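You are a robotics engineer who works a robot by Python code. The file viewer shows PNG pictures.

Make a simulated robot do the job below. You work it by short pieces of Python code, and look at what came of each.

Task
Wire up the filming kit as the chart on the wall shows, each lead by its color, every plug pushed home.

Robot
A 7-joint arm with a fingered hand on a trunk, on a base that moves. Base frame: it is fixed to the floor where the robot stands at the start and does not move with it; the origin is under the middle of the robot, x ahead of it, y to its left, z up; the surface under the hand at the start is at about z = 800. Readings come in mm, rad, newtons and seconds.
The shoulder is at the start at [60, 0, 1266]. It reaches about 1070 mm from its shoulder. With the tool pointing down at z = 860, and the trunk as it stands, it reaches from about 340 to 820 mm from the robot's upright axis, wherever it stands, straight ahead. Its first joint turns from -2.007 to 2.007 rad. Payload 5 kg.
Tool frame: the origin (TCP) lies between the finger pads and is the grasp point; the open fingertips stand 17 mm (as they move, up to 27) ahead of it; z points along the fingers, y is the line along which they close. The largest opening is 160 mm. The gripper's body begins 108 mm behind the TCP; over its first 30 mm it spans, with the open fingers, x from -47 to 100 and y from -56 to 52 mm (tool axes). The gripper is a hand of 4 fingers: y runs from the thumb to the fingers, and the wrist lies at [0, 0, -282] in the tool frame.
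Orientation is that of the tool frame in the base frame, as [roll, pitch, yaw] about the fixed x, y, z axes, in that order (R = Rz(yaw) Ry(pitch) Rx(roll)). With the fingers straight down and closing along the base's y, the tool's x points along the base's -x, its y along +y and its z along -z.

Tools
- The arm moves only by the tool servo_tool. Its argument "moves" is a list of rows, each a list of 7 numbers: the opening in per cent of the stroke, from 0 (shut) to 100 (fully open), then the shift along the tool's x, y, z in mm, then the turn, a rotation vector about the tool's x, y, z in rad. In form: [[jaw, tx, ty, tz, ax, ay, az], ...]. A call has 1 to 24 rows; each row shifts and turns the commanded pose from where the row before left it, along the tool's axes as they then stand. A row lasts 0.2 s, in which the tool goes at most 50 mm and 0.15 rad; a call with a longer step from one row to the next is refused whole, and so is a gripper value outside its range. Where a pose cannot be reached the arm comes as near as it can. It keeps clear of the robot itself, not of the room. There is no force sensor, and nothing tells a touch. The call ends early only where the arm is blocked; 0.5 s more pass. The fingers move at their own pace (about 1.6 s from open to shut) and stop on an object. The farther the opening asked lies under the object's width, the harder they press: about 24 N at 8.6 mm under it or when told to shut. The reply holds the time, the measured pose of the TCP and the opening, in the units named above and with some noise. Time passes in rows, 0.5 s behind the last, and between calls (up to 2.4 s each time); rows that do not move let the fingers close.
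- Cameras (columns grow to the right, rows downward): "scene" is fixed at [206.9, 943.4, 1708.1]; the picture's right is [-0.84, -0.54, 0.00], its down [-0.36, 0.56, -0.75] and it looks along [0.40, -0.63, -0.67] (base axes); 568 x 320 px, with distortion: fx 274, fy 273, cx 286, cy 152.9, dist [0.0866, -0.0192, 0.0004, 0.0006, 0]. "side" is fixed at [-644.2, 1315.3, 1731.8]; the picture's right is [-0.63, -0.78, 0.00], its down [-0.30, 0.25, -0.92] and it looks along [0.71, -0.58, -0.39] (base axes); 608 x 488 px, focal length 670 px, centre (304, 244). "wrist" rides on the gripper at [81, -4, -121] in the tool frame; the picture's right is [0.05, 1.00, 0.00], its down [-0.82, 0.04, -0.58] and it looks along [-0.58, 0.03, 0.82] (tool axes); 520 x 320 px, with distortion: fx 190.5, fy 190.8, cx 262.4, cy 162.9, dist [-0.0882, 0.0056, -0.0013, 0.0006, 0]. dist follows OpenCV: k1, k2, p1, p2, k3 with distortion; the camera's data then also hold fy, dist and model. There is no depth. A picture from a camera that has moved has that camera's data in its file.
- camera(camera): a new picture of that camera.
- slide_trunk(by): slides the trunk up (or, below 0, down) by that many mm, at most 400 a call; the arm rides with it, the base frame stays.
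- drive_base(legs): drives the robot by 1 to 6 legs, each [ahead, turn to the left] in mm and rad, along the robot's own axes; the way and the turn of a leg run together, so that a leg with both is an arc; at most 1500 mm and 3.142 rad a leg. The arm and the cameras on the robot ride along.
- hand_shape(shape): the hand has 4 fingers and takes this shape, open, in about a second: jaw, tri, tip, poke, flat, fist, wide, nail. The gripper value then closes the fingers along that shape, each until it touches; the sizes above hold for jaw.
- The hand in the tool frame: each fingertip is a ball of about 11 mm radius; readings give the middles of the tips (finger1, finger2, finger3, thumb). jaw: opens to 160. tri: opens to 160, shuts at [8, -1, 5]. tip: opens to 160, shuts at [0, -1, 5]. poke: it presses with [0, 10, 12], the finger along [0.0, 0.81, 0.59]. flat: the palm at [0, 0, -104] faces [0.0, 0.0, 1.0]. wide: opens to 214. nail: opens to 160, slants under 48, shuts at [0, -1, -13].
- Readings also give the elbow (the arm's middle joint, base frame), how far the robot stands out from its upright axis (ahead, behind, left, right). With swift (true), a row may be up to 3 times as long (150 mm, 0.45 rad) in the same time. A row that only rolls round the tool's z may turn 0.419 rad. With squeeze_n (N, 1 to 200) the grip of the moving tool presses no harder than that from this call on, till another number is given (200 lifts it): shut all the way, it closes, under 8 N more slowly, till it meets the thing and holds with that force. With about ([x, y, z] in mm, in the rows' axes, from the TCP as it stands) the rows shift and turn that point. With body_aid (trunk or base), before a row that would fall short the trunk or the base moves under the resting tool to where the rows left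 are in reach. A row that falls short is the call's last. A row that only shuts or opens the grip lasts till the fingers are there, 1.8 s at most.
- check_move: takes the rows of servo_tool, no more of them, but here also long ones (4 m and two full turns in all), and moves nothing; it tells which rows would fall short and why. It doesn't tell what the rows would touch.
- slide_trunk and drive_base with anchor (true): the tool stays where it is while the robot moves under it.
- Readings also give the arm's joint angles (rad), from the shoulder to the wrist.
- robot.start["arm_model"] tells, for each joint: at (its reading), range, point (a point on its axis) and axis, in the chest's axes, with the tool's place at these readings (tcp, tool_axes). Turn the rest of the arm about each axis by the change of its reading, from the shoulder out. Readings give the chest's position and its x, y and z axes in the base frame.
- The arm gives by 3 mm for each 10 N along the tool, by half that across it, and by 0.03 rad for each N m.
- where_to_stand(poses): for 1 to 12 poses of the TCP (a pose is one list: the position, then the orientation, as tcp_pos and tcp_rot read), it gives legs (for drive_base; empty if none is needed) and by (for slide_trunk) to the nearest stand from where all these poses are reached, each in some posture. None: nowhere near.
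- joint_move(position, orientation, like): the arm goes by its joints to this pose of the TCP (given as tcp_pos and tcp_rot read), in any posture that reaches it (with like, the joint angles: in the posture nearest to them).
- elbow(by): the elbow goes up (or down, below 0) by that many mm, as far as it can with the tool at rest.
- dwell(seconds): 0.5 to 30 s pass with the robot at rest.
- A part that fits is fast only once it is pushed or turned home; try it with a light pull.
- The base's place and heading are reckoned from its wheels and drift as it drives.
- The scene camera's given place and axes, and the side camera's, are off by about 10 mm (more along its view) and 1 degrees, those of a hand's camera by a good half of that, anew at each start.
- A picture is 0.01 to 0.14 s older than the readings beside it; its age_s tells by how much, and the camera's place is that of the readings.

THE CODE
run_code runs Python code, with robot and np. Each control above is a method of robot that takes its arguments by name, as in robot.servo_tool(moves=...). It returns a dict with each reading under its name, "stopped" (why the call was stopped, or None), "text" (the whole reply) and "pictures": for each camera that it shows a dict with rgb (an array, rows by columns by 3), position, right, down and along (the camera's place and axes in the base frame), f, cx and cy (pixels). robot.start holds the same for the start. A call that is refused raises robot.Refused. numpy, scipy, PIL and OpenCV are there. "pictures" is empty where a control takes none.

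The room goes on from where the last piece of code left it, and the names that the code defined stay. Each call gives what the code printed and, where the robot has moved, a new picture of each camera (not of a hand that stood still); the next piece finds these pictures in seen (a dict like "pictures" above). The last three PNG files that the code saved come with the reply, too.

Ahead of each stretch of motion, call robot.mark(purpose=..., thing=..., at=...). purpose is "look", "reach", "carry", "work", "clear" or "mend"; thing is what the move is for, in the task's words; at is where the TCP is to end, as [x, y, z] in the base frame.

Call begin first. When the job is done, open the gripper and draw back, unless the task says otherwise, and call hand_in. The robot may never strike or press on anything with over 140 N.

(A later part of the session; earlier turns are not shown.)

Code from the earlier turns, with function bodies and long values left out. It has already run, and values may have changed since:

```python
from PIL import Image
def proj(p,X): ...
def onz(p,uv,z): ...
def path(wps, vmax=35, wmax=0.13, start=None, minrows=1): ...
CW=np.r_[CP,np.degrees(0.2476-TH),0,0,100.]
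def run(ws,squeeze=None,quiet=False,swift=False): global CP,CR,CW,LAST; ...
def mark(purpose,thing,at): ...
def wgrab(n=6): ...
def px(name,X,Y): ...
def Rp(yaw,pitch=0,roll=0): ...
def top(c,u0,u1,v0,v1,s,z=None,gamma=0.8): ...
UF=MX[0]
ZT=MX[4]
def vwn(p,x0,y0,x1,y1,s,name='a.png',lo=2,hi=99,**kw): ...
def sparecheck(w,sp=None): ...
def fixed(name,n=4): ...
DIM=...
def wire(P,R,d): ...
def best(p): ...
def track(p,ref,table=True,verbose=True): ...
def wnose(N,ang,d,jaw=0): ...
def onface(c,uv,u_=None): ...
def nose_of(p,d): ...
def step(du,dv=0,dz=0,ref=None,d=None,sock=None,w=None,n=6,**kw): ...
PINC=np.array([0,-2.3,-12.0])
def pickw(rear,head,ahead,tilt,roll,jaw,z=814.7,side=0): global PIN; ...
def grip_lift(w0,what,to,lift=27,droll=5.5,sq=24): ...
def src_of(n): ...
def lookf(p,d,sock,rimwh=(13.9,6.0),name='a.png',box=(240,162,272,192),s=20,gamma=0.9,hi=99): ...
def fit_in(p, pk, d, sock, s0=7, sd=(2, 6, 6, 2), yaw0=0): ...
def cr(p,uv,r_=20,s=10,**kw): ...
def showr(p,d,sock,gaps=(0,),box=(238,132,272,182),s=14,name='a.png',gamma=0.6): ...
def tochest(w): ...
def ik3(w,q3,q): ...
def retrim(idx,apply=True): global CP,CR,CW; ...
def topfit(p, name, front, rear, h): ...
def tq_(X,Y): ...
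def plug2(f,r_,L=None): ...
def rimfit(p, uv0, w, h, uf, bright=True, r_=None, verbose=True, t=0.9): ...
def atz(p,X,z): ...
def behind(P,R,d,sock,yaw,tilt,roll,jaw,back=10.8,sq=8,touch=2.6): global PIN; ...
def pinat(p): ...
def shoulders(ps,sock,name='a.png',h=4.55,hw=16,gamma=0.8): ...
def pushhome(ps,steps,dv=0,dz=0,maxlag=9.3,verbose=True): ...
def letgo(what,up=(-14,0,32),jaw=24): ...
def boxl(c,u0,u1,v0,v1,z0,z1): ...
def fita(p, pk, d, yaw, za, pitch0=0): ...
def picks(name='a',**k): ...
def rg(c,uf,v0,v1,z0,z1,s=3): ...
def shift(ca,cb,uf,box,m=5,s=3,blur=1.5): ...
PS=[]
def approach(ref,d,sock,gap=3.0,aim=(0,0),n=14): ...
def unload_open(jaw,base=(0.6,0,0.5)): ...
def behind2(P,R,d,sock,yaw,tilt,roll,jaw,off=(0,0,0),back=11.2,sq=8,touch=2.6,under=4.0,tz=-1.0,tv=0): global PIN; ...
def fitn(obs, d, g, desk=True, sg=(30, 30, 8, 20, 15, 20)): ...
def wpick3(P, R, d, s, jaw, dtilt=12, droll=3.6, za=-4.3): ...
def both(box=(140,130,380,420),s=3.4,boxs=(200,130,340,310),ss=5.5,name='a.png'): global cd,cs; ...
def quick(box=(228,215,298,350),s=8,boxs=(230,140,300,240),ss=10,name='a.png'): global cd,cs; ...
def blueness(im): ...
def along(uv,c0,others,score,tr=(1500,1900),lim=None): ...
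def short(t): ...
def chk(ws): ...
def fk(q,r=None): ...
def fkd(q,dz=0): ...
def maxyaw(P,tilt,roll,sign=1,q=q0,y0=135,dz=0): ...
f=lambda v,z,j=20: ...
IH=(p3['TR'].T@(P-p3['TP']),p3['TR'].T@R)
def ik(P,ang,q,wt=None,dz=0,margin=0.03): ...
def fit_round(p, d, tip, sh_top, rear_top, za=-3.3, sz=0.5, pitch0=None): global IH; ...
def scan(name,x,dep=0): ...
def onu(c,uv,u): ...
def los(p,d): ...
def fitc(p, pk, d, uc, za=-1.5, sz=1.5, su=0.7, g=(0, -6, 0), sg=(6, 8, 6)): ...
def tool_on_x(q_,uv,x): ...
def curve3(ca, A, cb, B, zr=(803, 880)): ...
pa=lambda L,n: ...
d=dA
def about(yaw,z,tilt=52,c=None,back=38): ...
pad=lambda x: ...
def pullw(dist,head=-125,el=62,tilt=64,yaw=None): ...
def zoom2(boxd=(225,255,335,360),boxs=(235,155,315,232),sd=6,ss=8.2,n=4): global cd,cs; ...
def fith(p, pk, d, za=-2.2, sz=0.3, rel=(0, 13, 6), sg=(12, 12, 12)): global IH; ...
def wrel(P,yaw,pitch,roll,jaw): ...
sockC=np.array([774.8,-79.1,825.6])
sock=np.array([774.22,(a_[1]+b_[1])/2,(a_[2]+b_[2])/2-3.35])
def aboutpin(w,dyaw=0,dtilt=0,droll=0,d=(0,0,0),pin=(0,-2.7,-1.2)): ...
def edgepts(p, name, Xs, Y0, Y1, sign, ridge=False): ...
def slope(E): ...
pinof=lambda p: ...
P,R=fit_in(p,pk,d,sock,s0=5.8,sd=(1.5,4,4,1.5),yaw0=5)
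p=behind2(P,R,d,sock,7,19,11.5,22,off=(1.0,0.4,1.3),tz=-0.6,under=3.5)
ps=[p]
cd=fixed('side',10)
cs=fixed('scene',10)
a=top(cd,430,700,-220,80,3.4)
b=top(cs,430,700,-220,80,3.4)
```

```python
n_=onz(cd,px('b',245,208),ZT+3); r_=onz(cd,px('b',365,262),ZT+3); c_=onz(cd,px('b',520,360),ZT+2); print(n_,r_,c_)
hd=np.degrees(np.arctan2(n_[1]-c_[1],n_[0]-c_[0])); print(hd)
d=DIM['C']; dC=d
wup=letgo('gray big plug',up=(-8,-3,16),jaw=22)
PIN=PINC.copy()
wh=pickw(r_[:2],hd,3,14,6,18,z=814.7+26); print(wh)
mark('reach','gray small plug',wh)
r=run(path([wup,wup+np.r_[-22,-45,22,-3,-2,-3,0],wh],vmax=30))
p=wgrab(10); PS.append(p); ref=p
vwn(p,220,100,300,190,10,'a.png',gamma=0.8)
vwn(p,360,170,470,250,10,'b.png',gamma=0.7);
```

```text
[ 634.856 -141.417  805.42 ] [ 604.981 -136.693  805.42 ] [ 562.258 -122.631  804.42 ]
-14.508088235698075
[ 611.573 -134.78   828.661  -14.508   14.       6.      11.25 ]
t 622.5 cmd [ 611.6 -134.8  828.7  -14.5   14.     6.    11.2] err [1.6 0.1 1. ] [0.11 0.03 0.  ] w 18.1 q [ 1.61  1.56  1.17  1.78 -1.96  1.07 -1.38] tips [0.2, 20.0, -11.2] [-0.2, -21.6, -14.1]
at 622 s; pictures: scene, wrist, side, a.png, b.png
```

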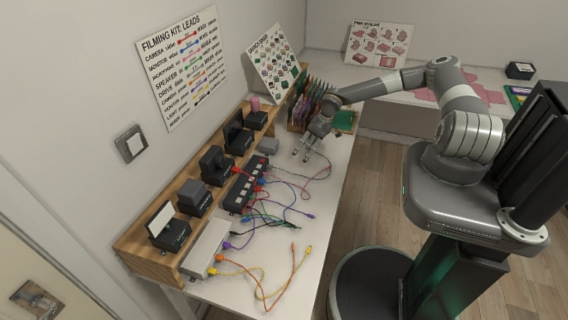

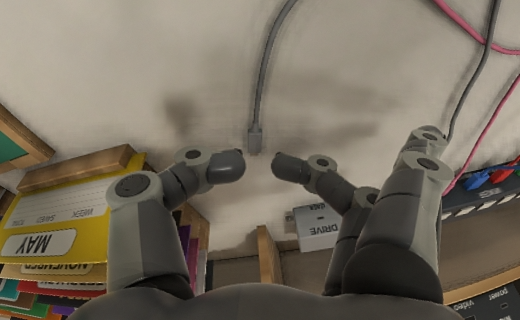

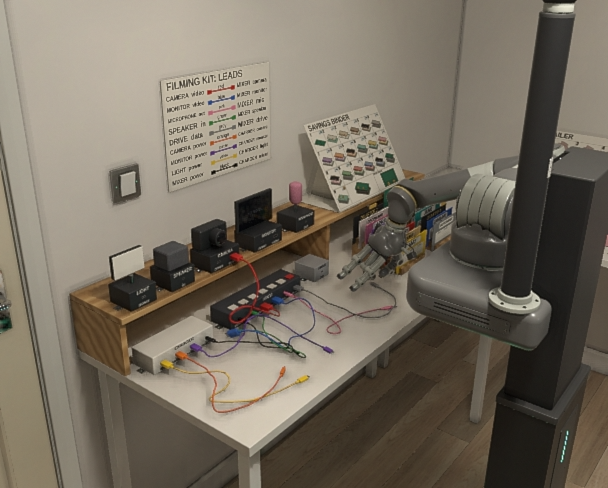

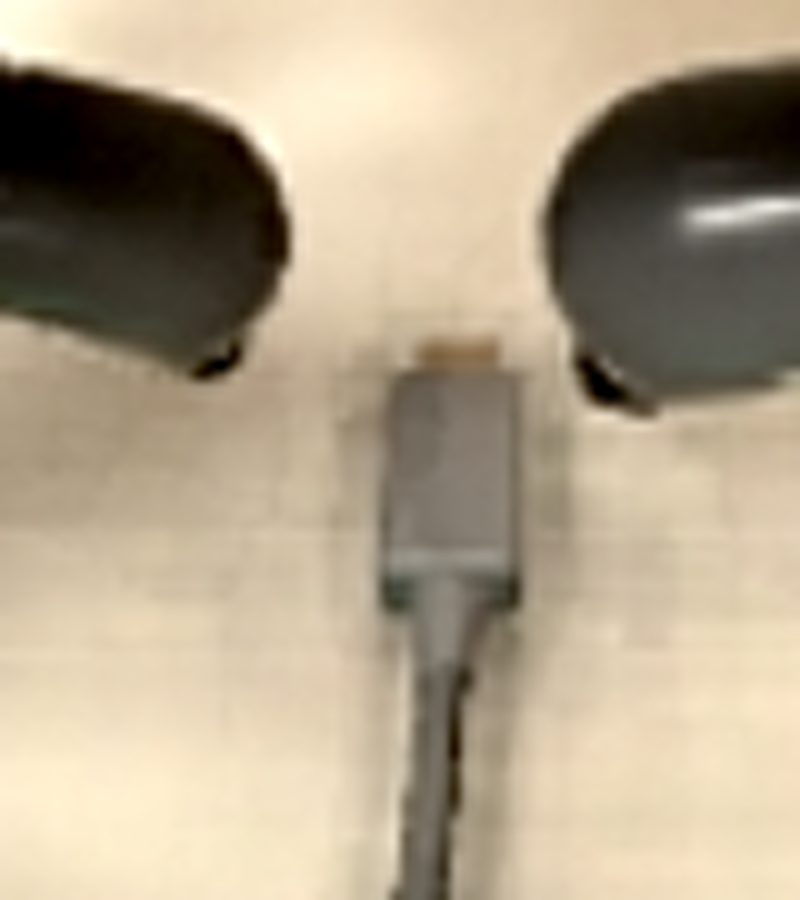

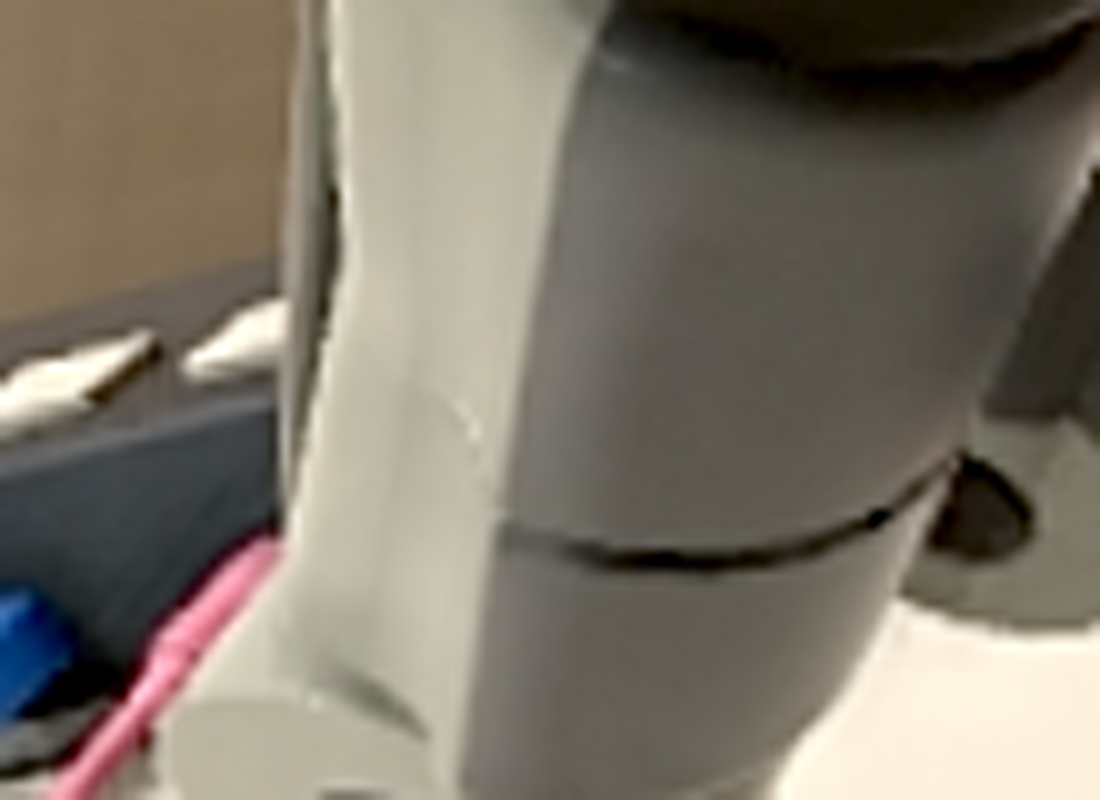

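```python
pk=picks('a',flt=(396,372),frt=(516,372),rlt=(385,570),rrt=(518,570),rlb=(385,610),rrb=(518,606),nlt=(420,341),nrt=(498,339))
P,R=fitn([(best(p),pk,0.4)],d,np.array([630,-140,805.4,-14,0,0]),sg=(30,30,3,20,3,3))
hd=np.degrees(np.arctan2(R[1,0],R[0,0])); off=p['TP']-p['CP']; print(hd,off)
w0=wpick3(np.r_[P[:2],805.4],Rp(hd,0,0),d,5.0,16,dtilt=20,droll=5.5,za=-2.0); w0[:3]-=off; print(w0.round(2))
wh=w0+np.r_[0,0,8,0,0,0,0]
r=run(path([wh],vmax=9))
p=wgrab(10); track(p,ref); PS.append(p); c=best(p)
vwn(p,232,130,284,190,14,'a.png',gamma=0.8,lines=[(proj(c,l),(0,255,0)) for l in wire(P,R,d)]);
```

```text
shoulder [ 628.6 -142.1  805.4] ang [-14.3  -0.2   0.7] rear [ 604.6 -135.9  805.5] cost 4.1
-14.345040876734167 [0.79  0.074 0.52 ]
[ 609.84 -135.29  803.2   -14.35   20.      5.5    10.  ]
t 623.6 cmd [ 609.8 -135.3  811.2  -14.3   20.     5.5   10. ] err [1.5 1.  2.4] [ 0.1  -0.13 -0.03] w 16.6 q [ 1.67  1.61  1.14  1.84 -2.09  0.95 -1.26] tips [-0.3, 19.2, -10.8] [0.0, -20.8, -13.4]
track [0.67 0.54 1.39] [ 0.03 -0.06 -0.02] sd [0.45 0.27 0.31] n 10 3 res 0.1
at 624 s; pictures: scene, wrist, side, a.png
```

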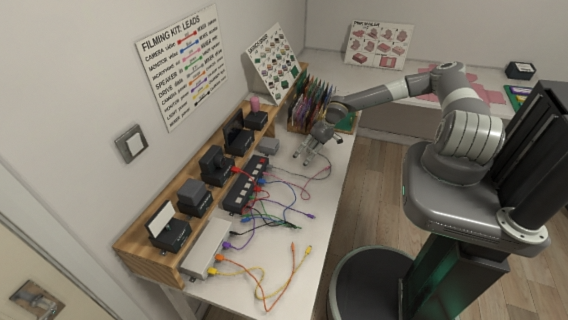

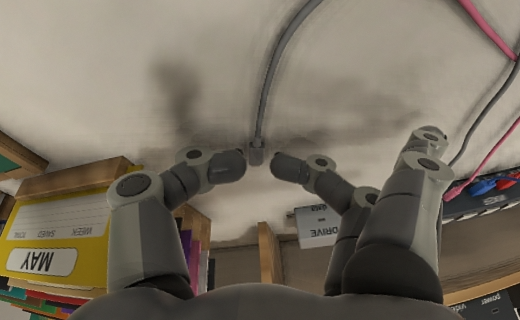

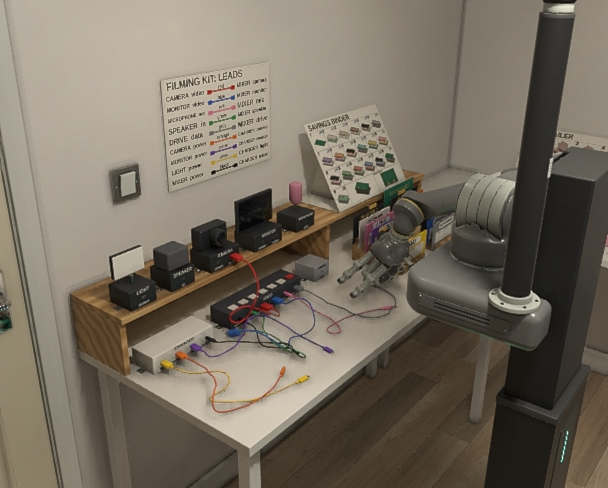

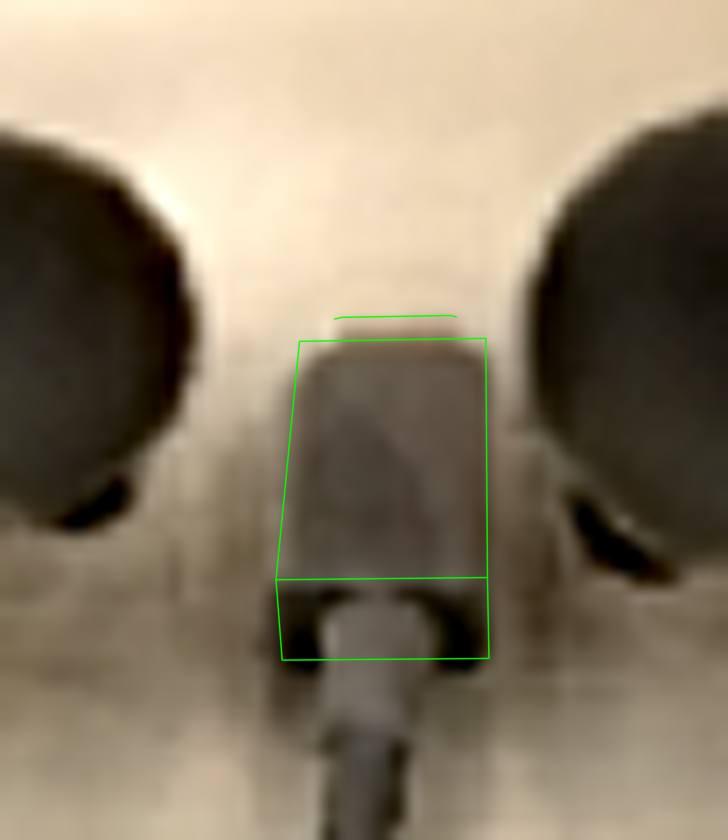

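```python
w0=w0+np.r_[-0.5,-0.3,-0.8,0,0,0,0]
r=run([w0+np.r_[0,0,3,0,0,0,0],w0])
r=grip_lift(w0,'gray small plug',sockC,lift=24,droll=1,sq=10)
p=wgrab(12); track(p,ref); PS.append(p); print(p['tips'])
vwn(p,236,140,280,188,18,'a.png',gamma=0.8);
```

```text
t 624.5 cmd [ 609.3 -135.6  802.4  -14.3   20.     5.5   10. ] err [ 1.8 -0.8  1.9] [ 0.16 -0.32  0.12] w 16.4 q [ 1.66  1.62  1.13  1.83 -2.1   0.94 -1.26] tips [-0.3, 19.2, -10.8] [0.0, -20.8, -13.4]
t 625.8 cmd [ 609.3 -135.6  802.4  -14.3   20.     5.5    0. ] err [ 1.9 -0.7  2.1] [ 0.1  -0.13  0.03] w 3.4 q [ 1.66  1.62  1.13  1.83 -2.1   0.94 -1.26] tips [-0.4, 12.3, -10.6] [0.3, -16.8, -14.0]
t 627.0 cmd [ 609.3 -135.6  826.4  -14.3   20.     6.5    0. ] err [ 2.3 -0.4  0.9] [ 0.01 -0.14 -0.04] w 2.4 q [ 1.68  1.59  1.16  1.86 -2.05  0.96 -1.29] tips [-0.4, 12.3, -10.6] [0.0, -16.5, -13.0]
track [0.91 0.24 1.42] [-0.1  -0.08  0.05] sd [0.37 0.28 0.3 ] n 8 5 res 0.05
[[ 30.4  96.1   3.7]
 [ -0.4  12.3 -10.6]
 [-30.2  95.3   3.5]
 [  0.  -16.5 -13. ]]
at 627 s; pictures: scene, wrist, side, a.png
```

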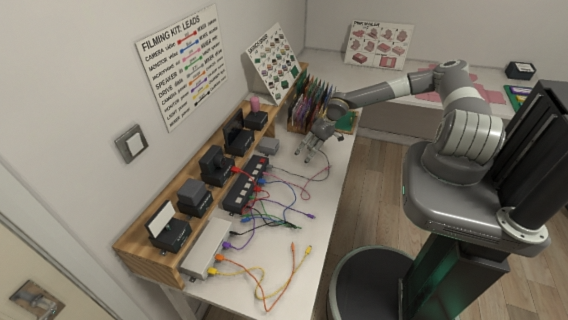

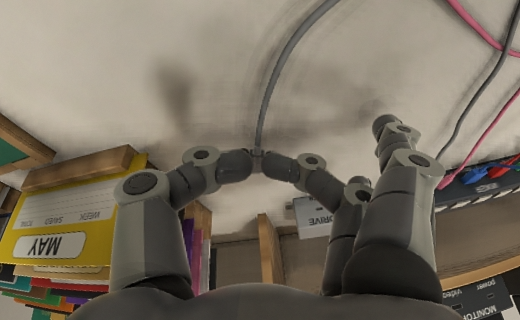

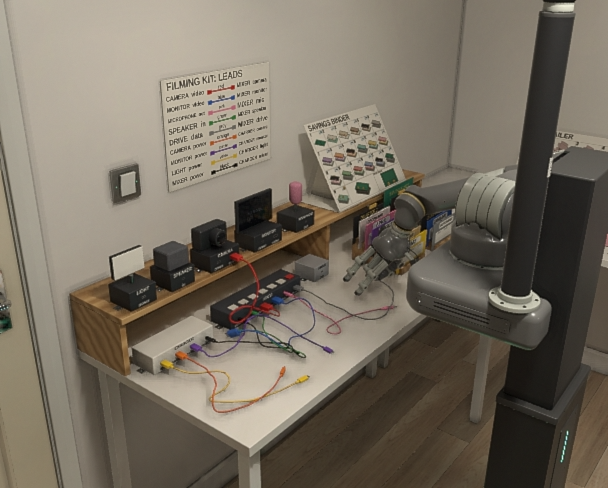

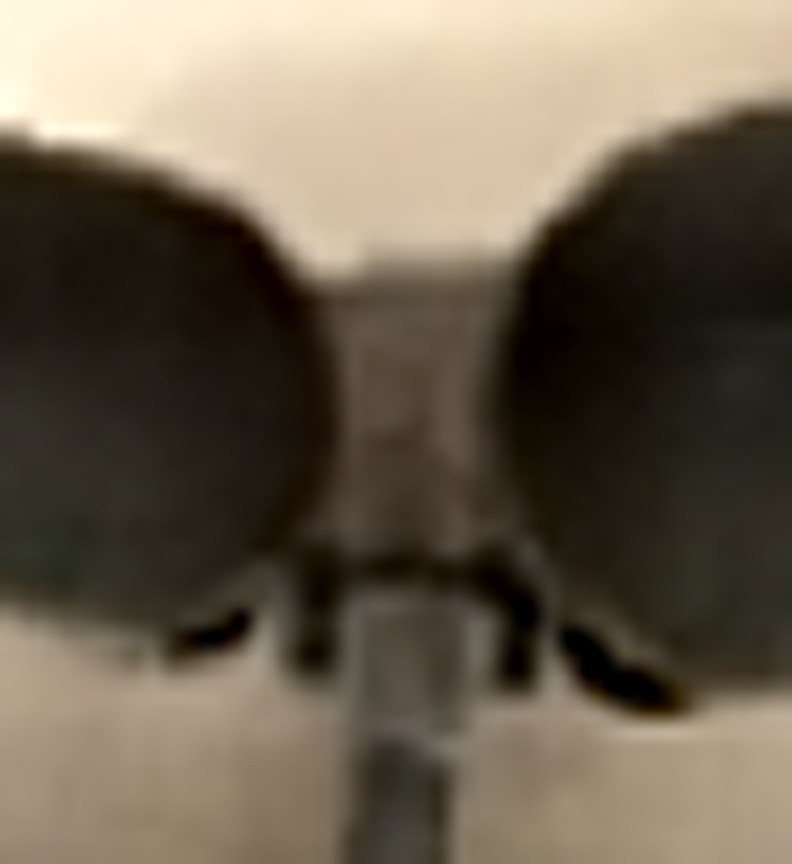

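```python
pk=picks('a',nlt=(362,257),nrt=(510,254),rlt=(285,560),rrt=(538,557),rlb=(288,683),rrb=(538,688))
y=fith(p,pk,d,za=-1.2,rel=(0,20,4),sg=(3,3,1.0))
off=np.array([1.2,0.3,1.3])
w1=wnose(sockC+[-9,-1.0,0],[6.0,0,0],d); w1[:3]-=off; print(w1.round(1),sparecheck(w1),sparecheck(w1+np.r_[11.5+1.2,1.3,1.3,0,0,0,0]))
wm=(CW+w1)/2+np.r_[-12,8,8,2,0,1,0]
r=run(path([wm,w1+np.r_[-10,-1,2,0,0,1,0],w1],vmax=22),squeeze=12)
p=wgrab(16); PS.append(p); best(p); ref=p; print(p['TP']-p['CP'],nose_of(p,d)-sockC)
lookf(p,d,sockC,rimwh=(9.8,4.3),box=(240,162,276,194),s=18,gamma=0.9)
```

```text
shoulder [-17.83  -2.8    5.93] nose [-23.58  -2.87   8.24] hand ang [ 0.6 21.9  4. ] cost 9.2 fat -0.75 [-1.8  0.1  1.8 -0.4  1.1 -0.9 -0.8 -1.6  0.6  1.  -0.9  1.7]
[739.5 -80.4 823.3   6.6  21.9   4.    0. ] [array([757.7,  16.9, 838. ]), array([701.6,  12.8, 815.3])] [array([770.4,  18.2, 839.3]), array([714.3,  14.1, 816.6])]
t 629.1 cmd [739.5 -80.4 823.3   6.6  21.9   4.    0. ] err [ 4.2 -0.   1.9] [ 0.12  0.09 -0.12] w 2.8 q [ 1.35  1.64  1.21  1.54 -1.86  0.96 -1.7 ] tips [-0.4, 12.3, -10.6] [0.0, -16.5, -13.0]
[ 2.097 -0.     0.925] [-8.102 -1.339 -0.404]
at 629 s; pictures: scene, wrist, side, a.png
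```

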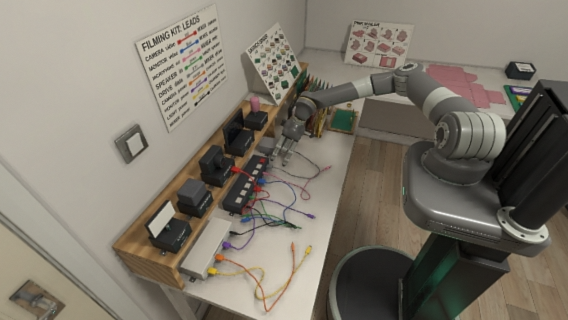

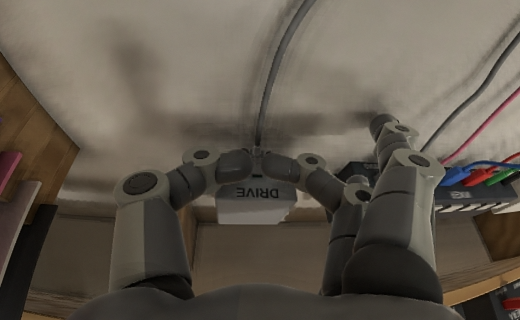

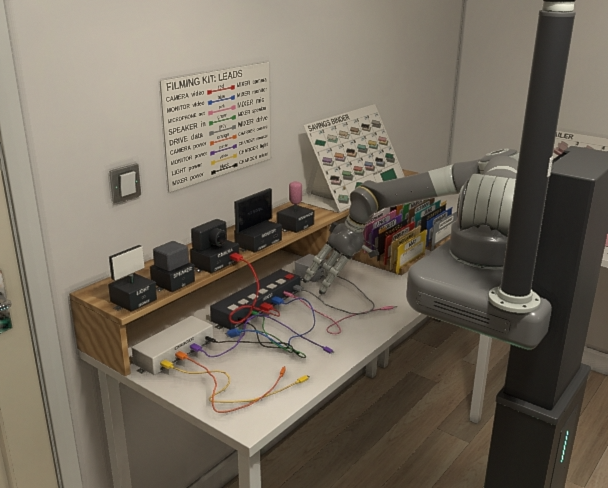

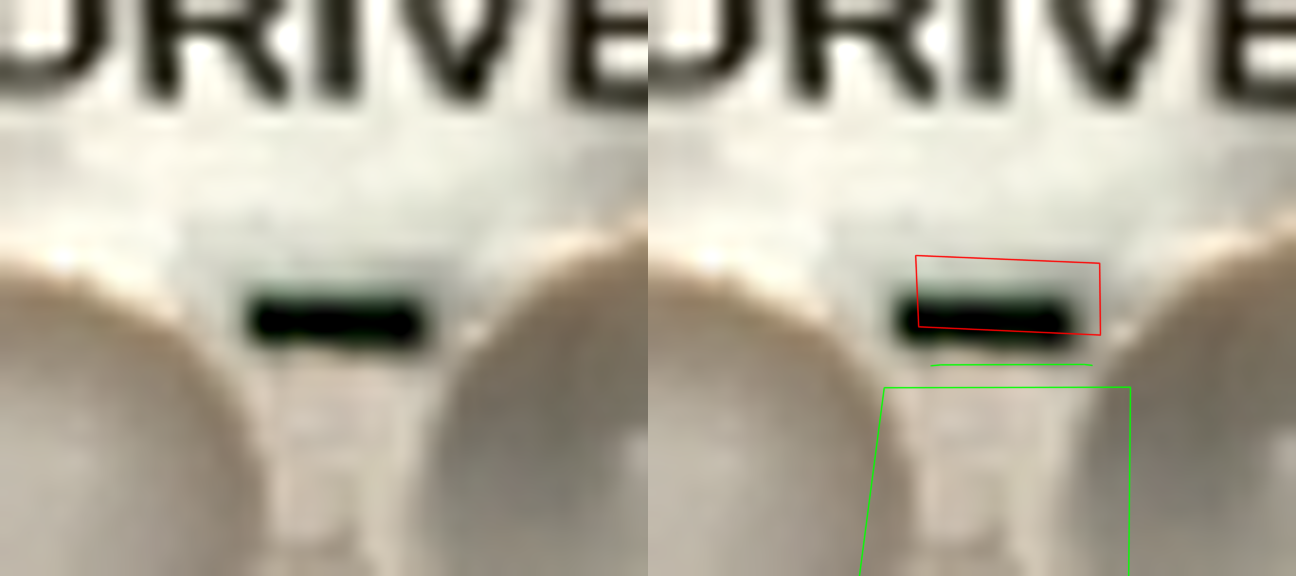

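```python
ref0=[q_ for q_ in PS if abs(q_['CW'][0]-680.9)<0.3 and abs(q_['CW'][1]+6.1)<0.3][0]
track(p,ref0); c=best(p)
print(onface(c,px('a',338,323),UF),onface(c,px('a',252,320),UF),onface(c,px('a',424,327),UF),nose_of(p,d))
ed=[proj(c,np.array([[774.8,v_,z_] for v_ in (-41.7,-116.5)])) for z_ in (ZT,849.5)]
vwn(p,205,135,310,230,11,'b.png',gamma=0.9,lines=[(e_,(255,0,0)) for e_ in ed]);
```

```text
track [ 3.54 -0.77  1.84] [ 0.07  0.07 -0.1 ] sd [0.43 0.15 0.22] n 7 0 res 0.07
[774.753 -78.9   825.575] [774.735 -74.285 825.533] [774.771 -83.477 825.559] [768.142 -81.215 826.108]
at 629 s; pictures: b.png
```

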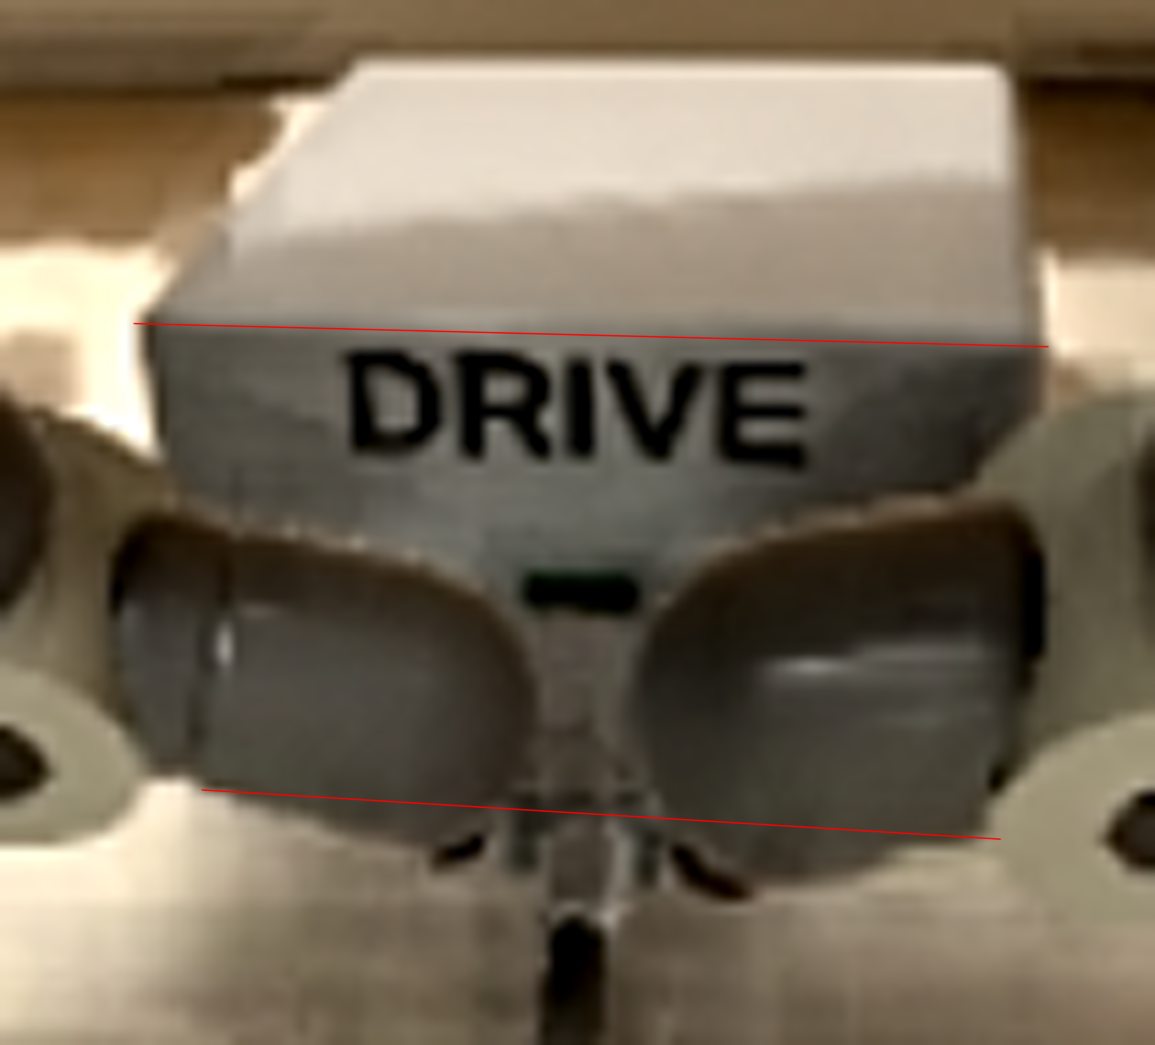

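```python
sock=np.array([774.75,-78.9,825.57]); ref=p
mark('work','gray small plug into DRIVE data',CW+np.r_[10,2,0,0,0,0,0])
e=nose_of(p,d)-sock
p=step(0,ref=ref,d=d,sock=sock,w=[CW+np.r_[2,-e[1]-0.3,-e[2],0,0,0,0],CW+np.r_[-e[0]-2.3,-e[1]-0.2,-e[2],0,0,0,0]],n=16,squeeze=24)
lookf(p,d,sock,rimwh=(9.2,2.9),box=(244,162,270,184),s=25,gamma=1.0,hi=95); print(sparecheck(np.r_[p['TP'],CW[3:]]))
```

```text
lag [ 1.64 -1.1   1.89] rot [ 0.03  0.05 -0.04] nose-sock [-4.2  -0.5   0.06] w 1.1 [-0.4, 12.3, -10.6] [-0.4, -15.8, -12.8]
[array([763.8,  19.4, 839.5]), array([707.7,  12.5, 816.2])]
at 630 s; pictures: scene, wrist, side, a.png
```

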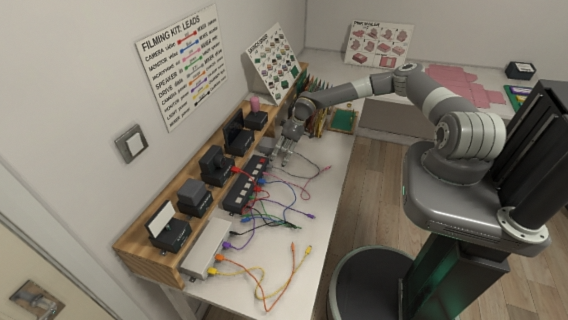

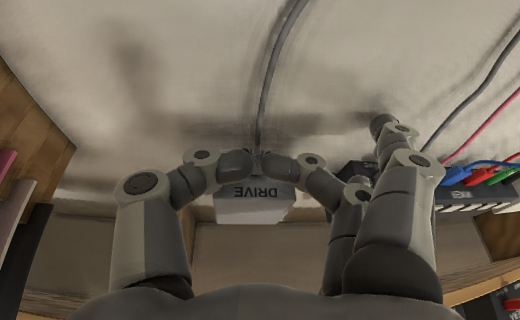

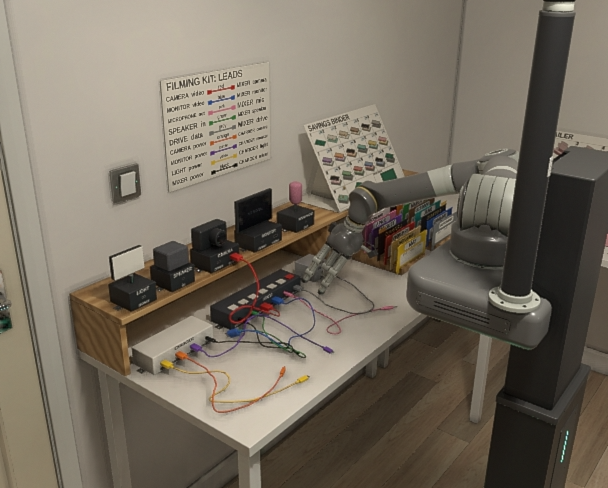

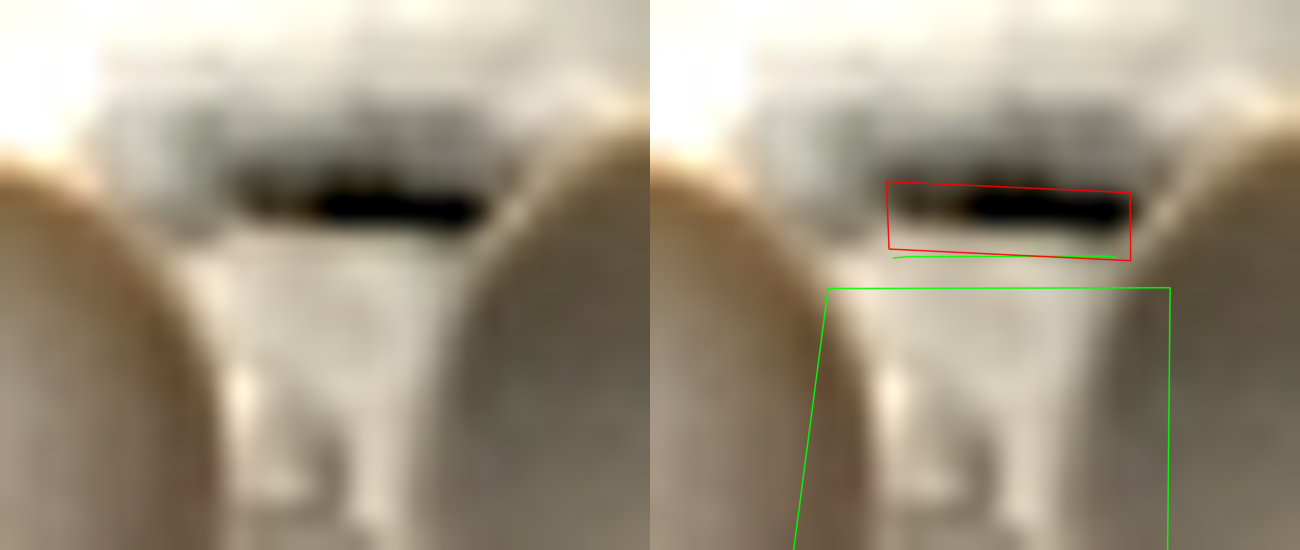

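```python
print(ref['tcp']-ref['CP'],p['tcp']-p['CP'])
p=wgrab(24); track(p,ref0); track(p,ref); PS.append(p); c=best(p)
P,R=p['TP']+p['TR']@IH[0],p['TR']@IH[1]
box=(240,144,276,184)
a=vwn(p,*box,18,'a.png',gamma=0.9,hi=95); b=vwn(p,*box,18,None,gamma=0.9,hi=95,lines=[(proj(c,l),(0,255,0)) for l in wire(P,R,d)])
Image.fromarray(np.hstack([a,b])).save('a.png')
```

```text
[ 4.193 -0.001  1.85 ] [ 2.203 -1.426  1.688]
track [ 1.6  -1.05  1.81] [ 0.14  0.07 -0.11] sd [0.49 0.15 0.24] n 6 0 res 0.04
track [ 1.64 -1.1   1.89] [ 0.03  0.05 -0.04] sd [0.38 0.12 0.2 ] n 17 8 res 0.08
at 630 s; pictures: a.png
```

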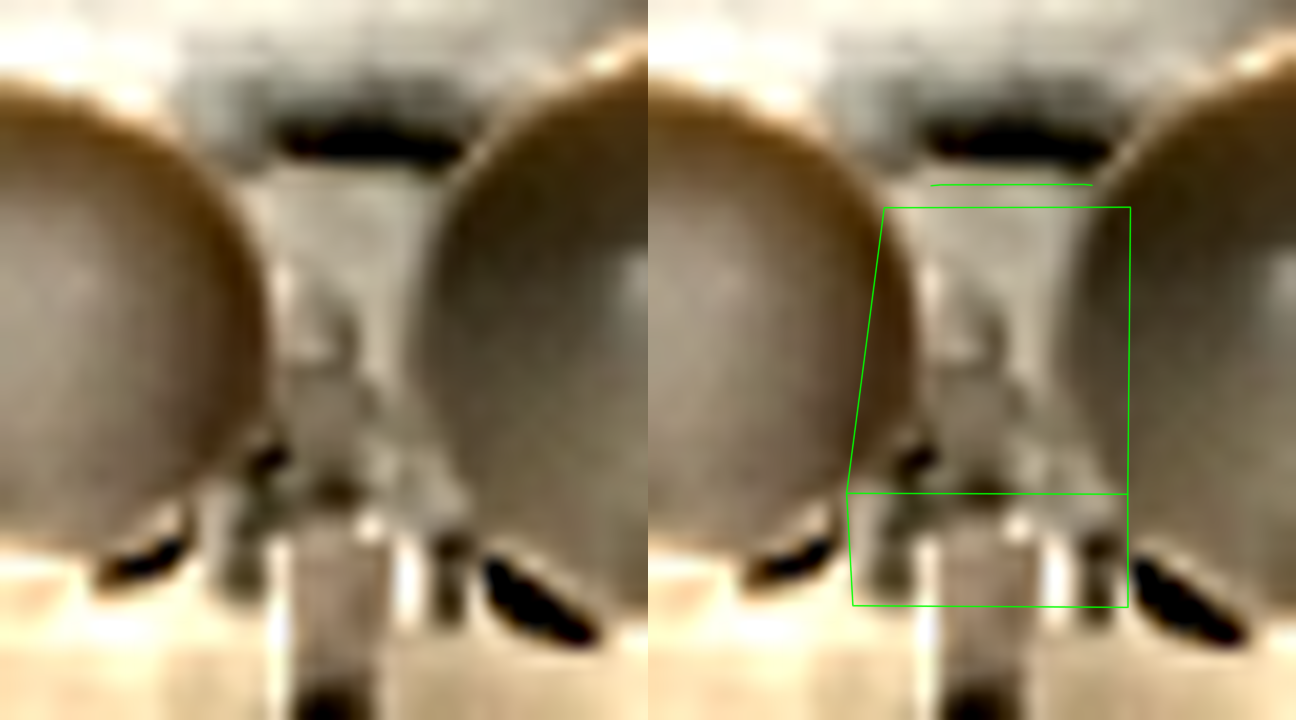

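```python
pk=picks('a',nlt=(287,164),nrt=(440,166),rlb=(210,604),rrb=(475,622),rlt=(205,500),rrt=(475,512))
y=fith(p,pk,d,za=-1.2,rel=(0,19,3),sg=(3,3,1.0))
e=nose_of(p,d)-sock; print(e)
off=p['TP']-p['CP']
w1=wnose(sock+[-1.3,-0.15,0],[6.0,0,0],d); w1[:3]-=off; print(CW,w1)
p=step(0,ref=ref,d=d,sock=sock,w=[w1-np.r_[1.8,0,0,0,0,0,0],w1],n=16)
lookf(p,d,sock,rimwh=(9.2,2.9),box=(244,162,270,184),s=25,gamma=1.0,hi=95); print(sparecheck(np.r_[p['TP'],CW[3:]]))
```

```text
shoulder [-17.96  -2.77   4.94] nose [-23.82  -2.82   6.94] hand ang [ 0.4 18.8  2.4] cost 3.6 fat -0.2 [-1.4  0.1  1.  -0.1  0.8 -1.  -0.1  0.9  0.4 -0.3 -0.8  0.5]
[-4.455 -0.574  1.356]
[743.779 -78.239 822.812   6.626  21.912   3.998   0.   ] [746.854 -77.888 822.69    6.449  18.809   2.364   0.   ]
lag [ 0.05 -1.65  3.  ] rot [ 0.04 -0.08 -0.03] nose-sock [-2.89 -0.72  1.15] w 1.1 [-0.4, 12.3, -10.6] [-0.4, -15.8, -12.8]
[array([766. ,  17.9, 834.5]), array([708.7,  12. , 816. ])]
at 630 s; pictures: scene, wrist, side, a.png
```

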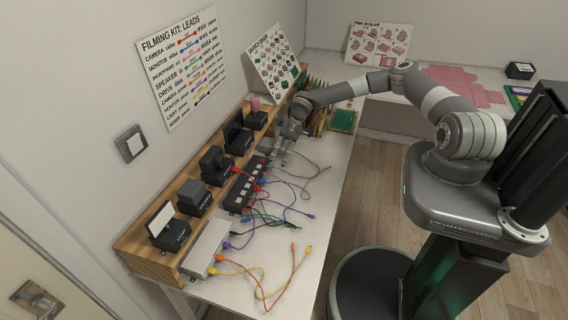

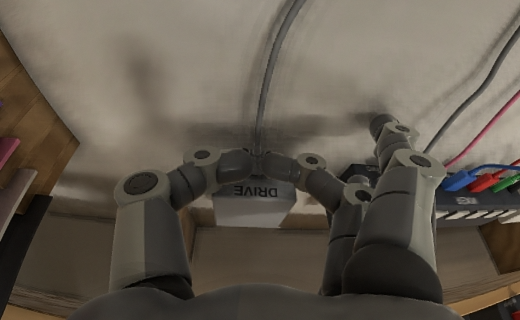

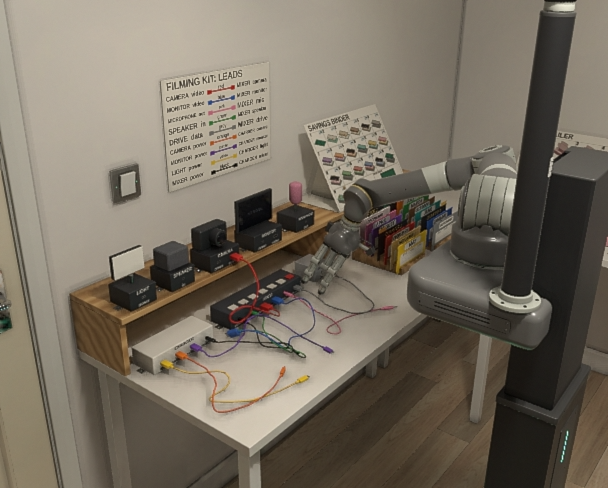

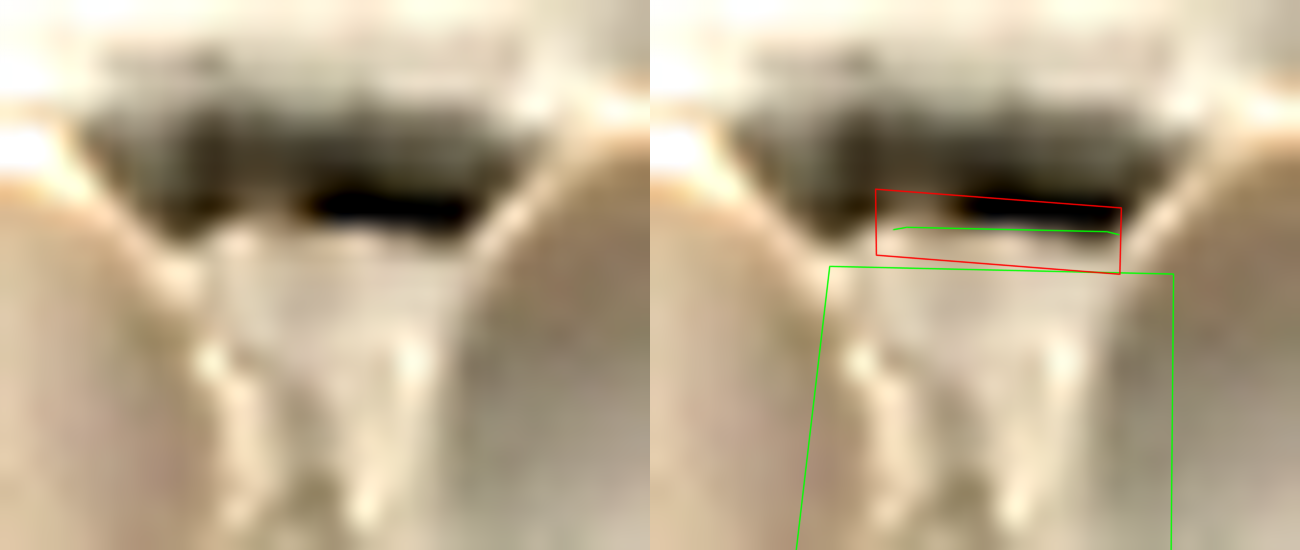

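```python
print(p['tcp']-p['CP'])
p=wgrab(24); print(p['tcp']-p['CP']); track(p,ref0); track(p,ref); PS.append(p); c=best(p)
cd=fixed('side',8); cs=fixed('scene',8)
E=[proj(c,np.array([[774.4,28.6,z_] for z_ in (ZT,825,849.5)])),proj(c,np.array([[774.4,v_,849.5] for v_ in (28.6,50,70)]))]
vwn(p,320,145,400,225,12,'a.png',gamma=0.6,lines=[(e_,(0,255,0)) for e_ in E])
vwn(cd,275,235,350,300,13,'b.png',flip=False,gamma=0.6)
vwn(cs,250,125,310,180,16,'c.png',flip=False,gamma=0.6);
```

```text
[-0.638 -1.216  3.31 ]
[-0.638 -1.216  3.31 ]
track [ 0.42 -1.56  2.89] [-0.11 -0.09 -0.05] sd [0.52 0.13 0.29] n 7 0 res 0.13
track [ 0.06 -1.65  3.  ] [ 0.04 -0.08 -0.03] sd [0.36 0.1  0.21] n 13 0 res 0.05
at 630 s; pictures: a.png, b.png, c.png
```

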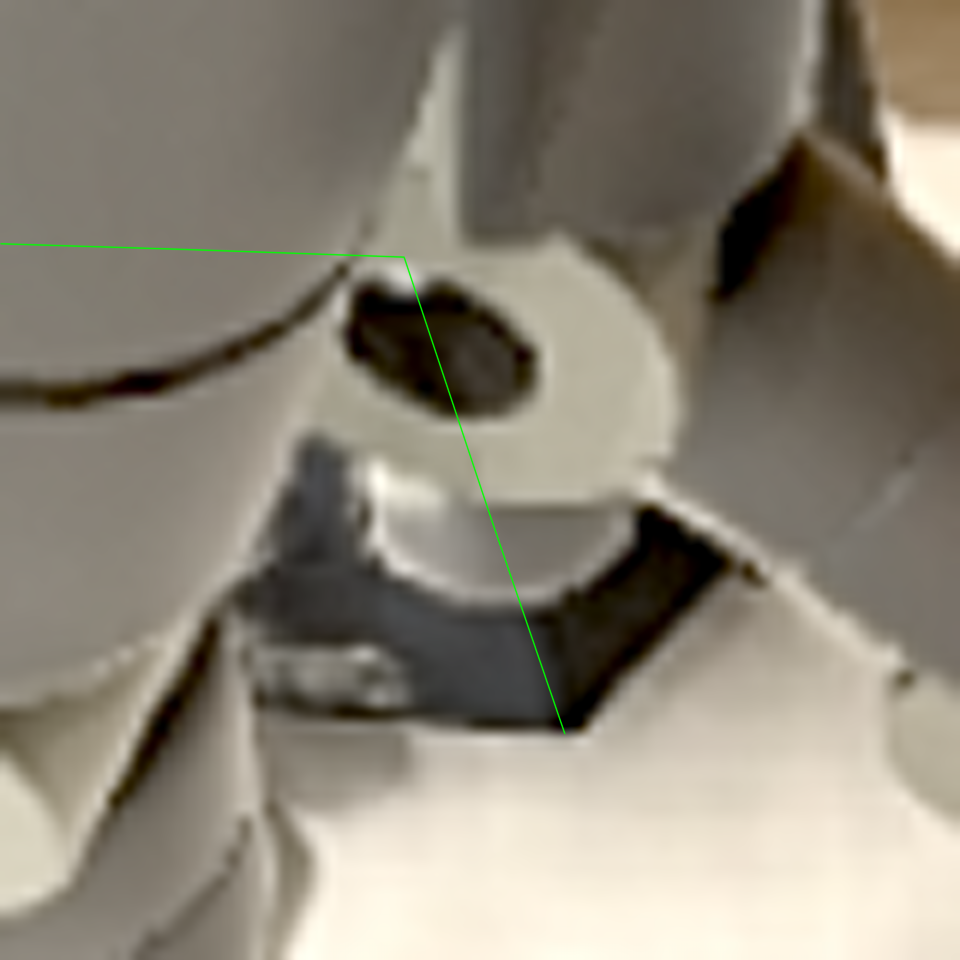

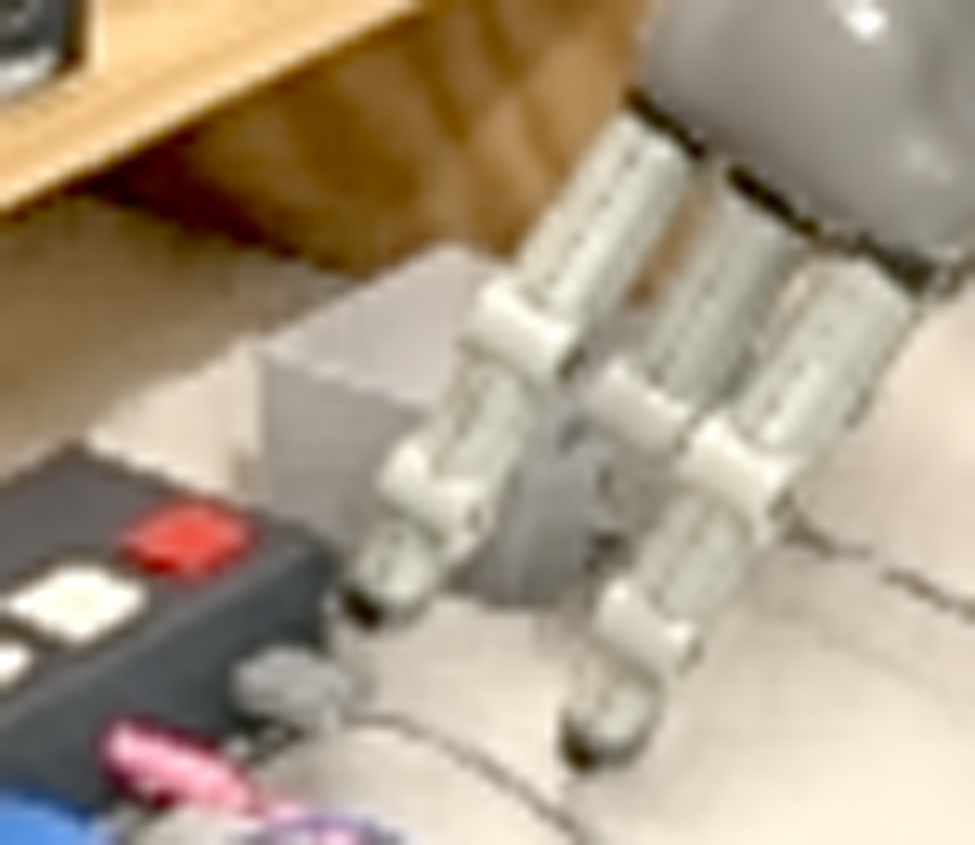

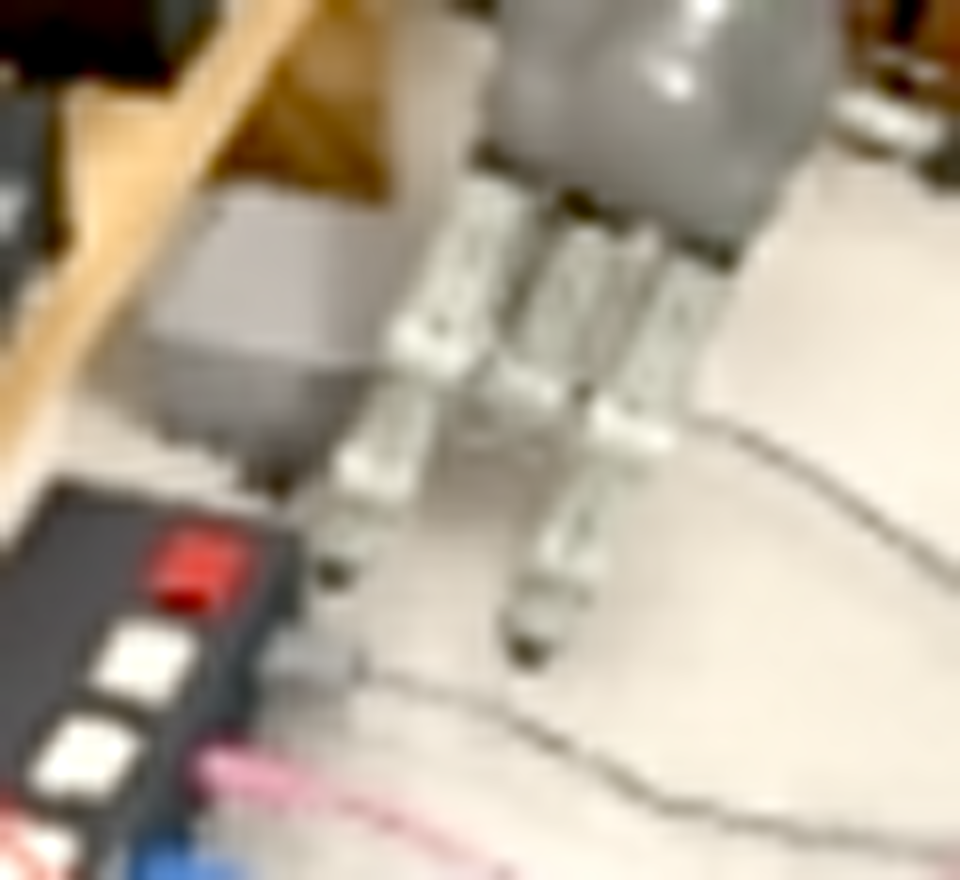

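```python
w1=aboutpin(CW,0,0,1.7,(0.2,0.3,-0.2))
p=step(0,ref=ref,d=d,sock=sock,w=[w1],n=16); print(p['tcp']-p['CP'])
lookf(p,d,sock,rimwh=(9.2,2.9),box=(244,162,270,184),s=25,gamma=1.0,hi=95); print(sparecheck(np.r_[p['TP'],CW[3:]]))
```

```text
lag [ 0.56 -1.83  2.72] rot [-0.21 -0.22  0.04] nose-sock [-2.18 -0.56  0.73] w 1.1 [-0.4, 12.3, -10.6] [-0.4, -15.8, -12.8]
[-0.714 -1.47   3.228]
[array([766.7,  17.8, 836.9]), array([709.4,  12.4, 818.4])]
at 631 s; pictures: scene, wrist, side, a.png
```

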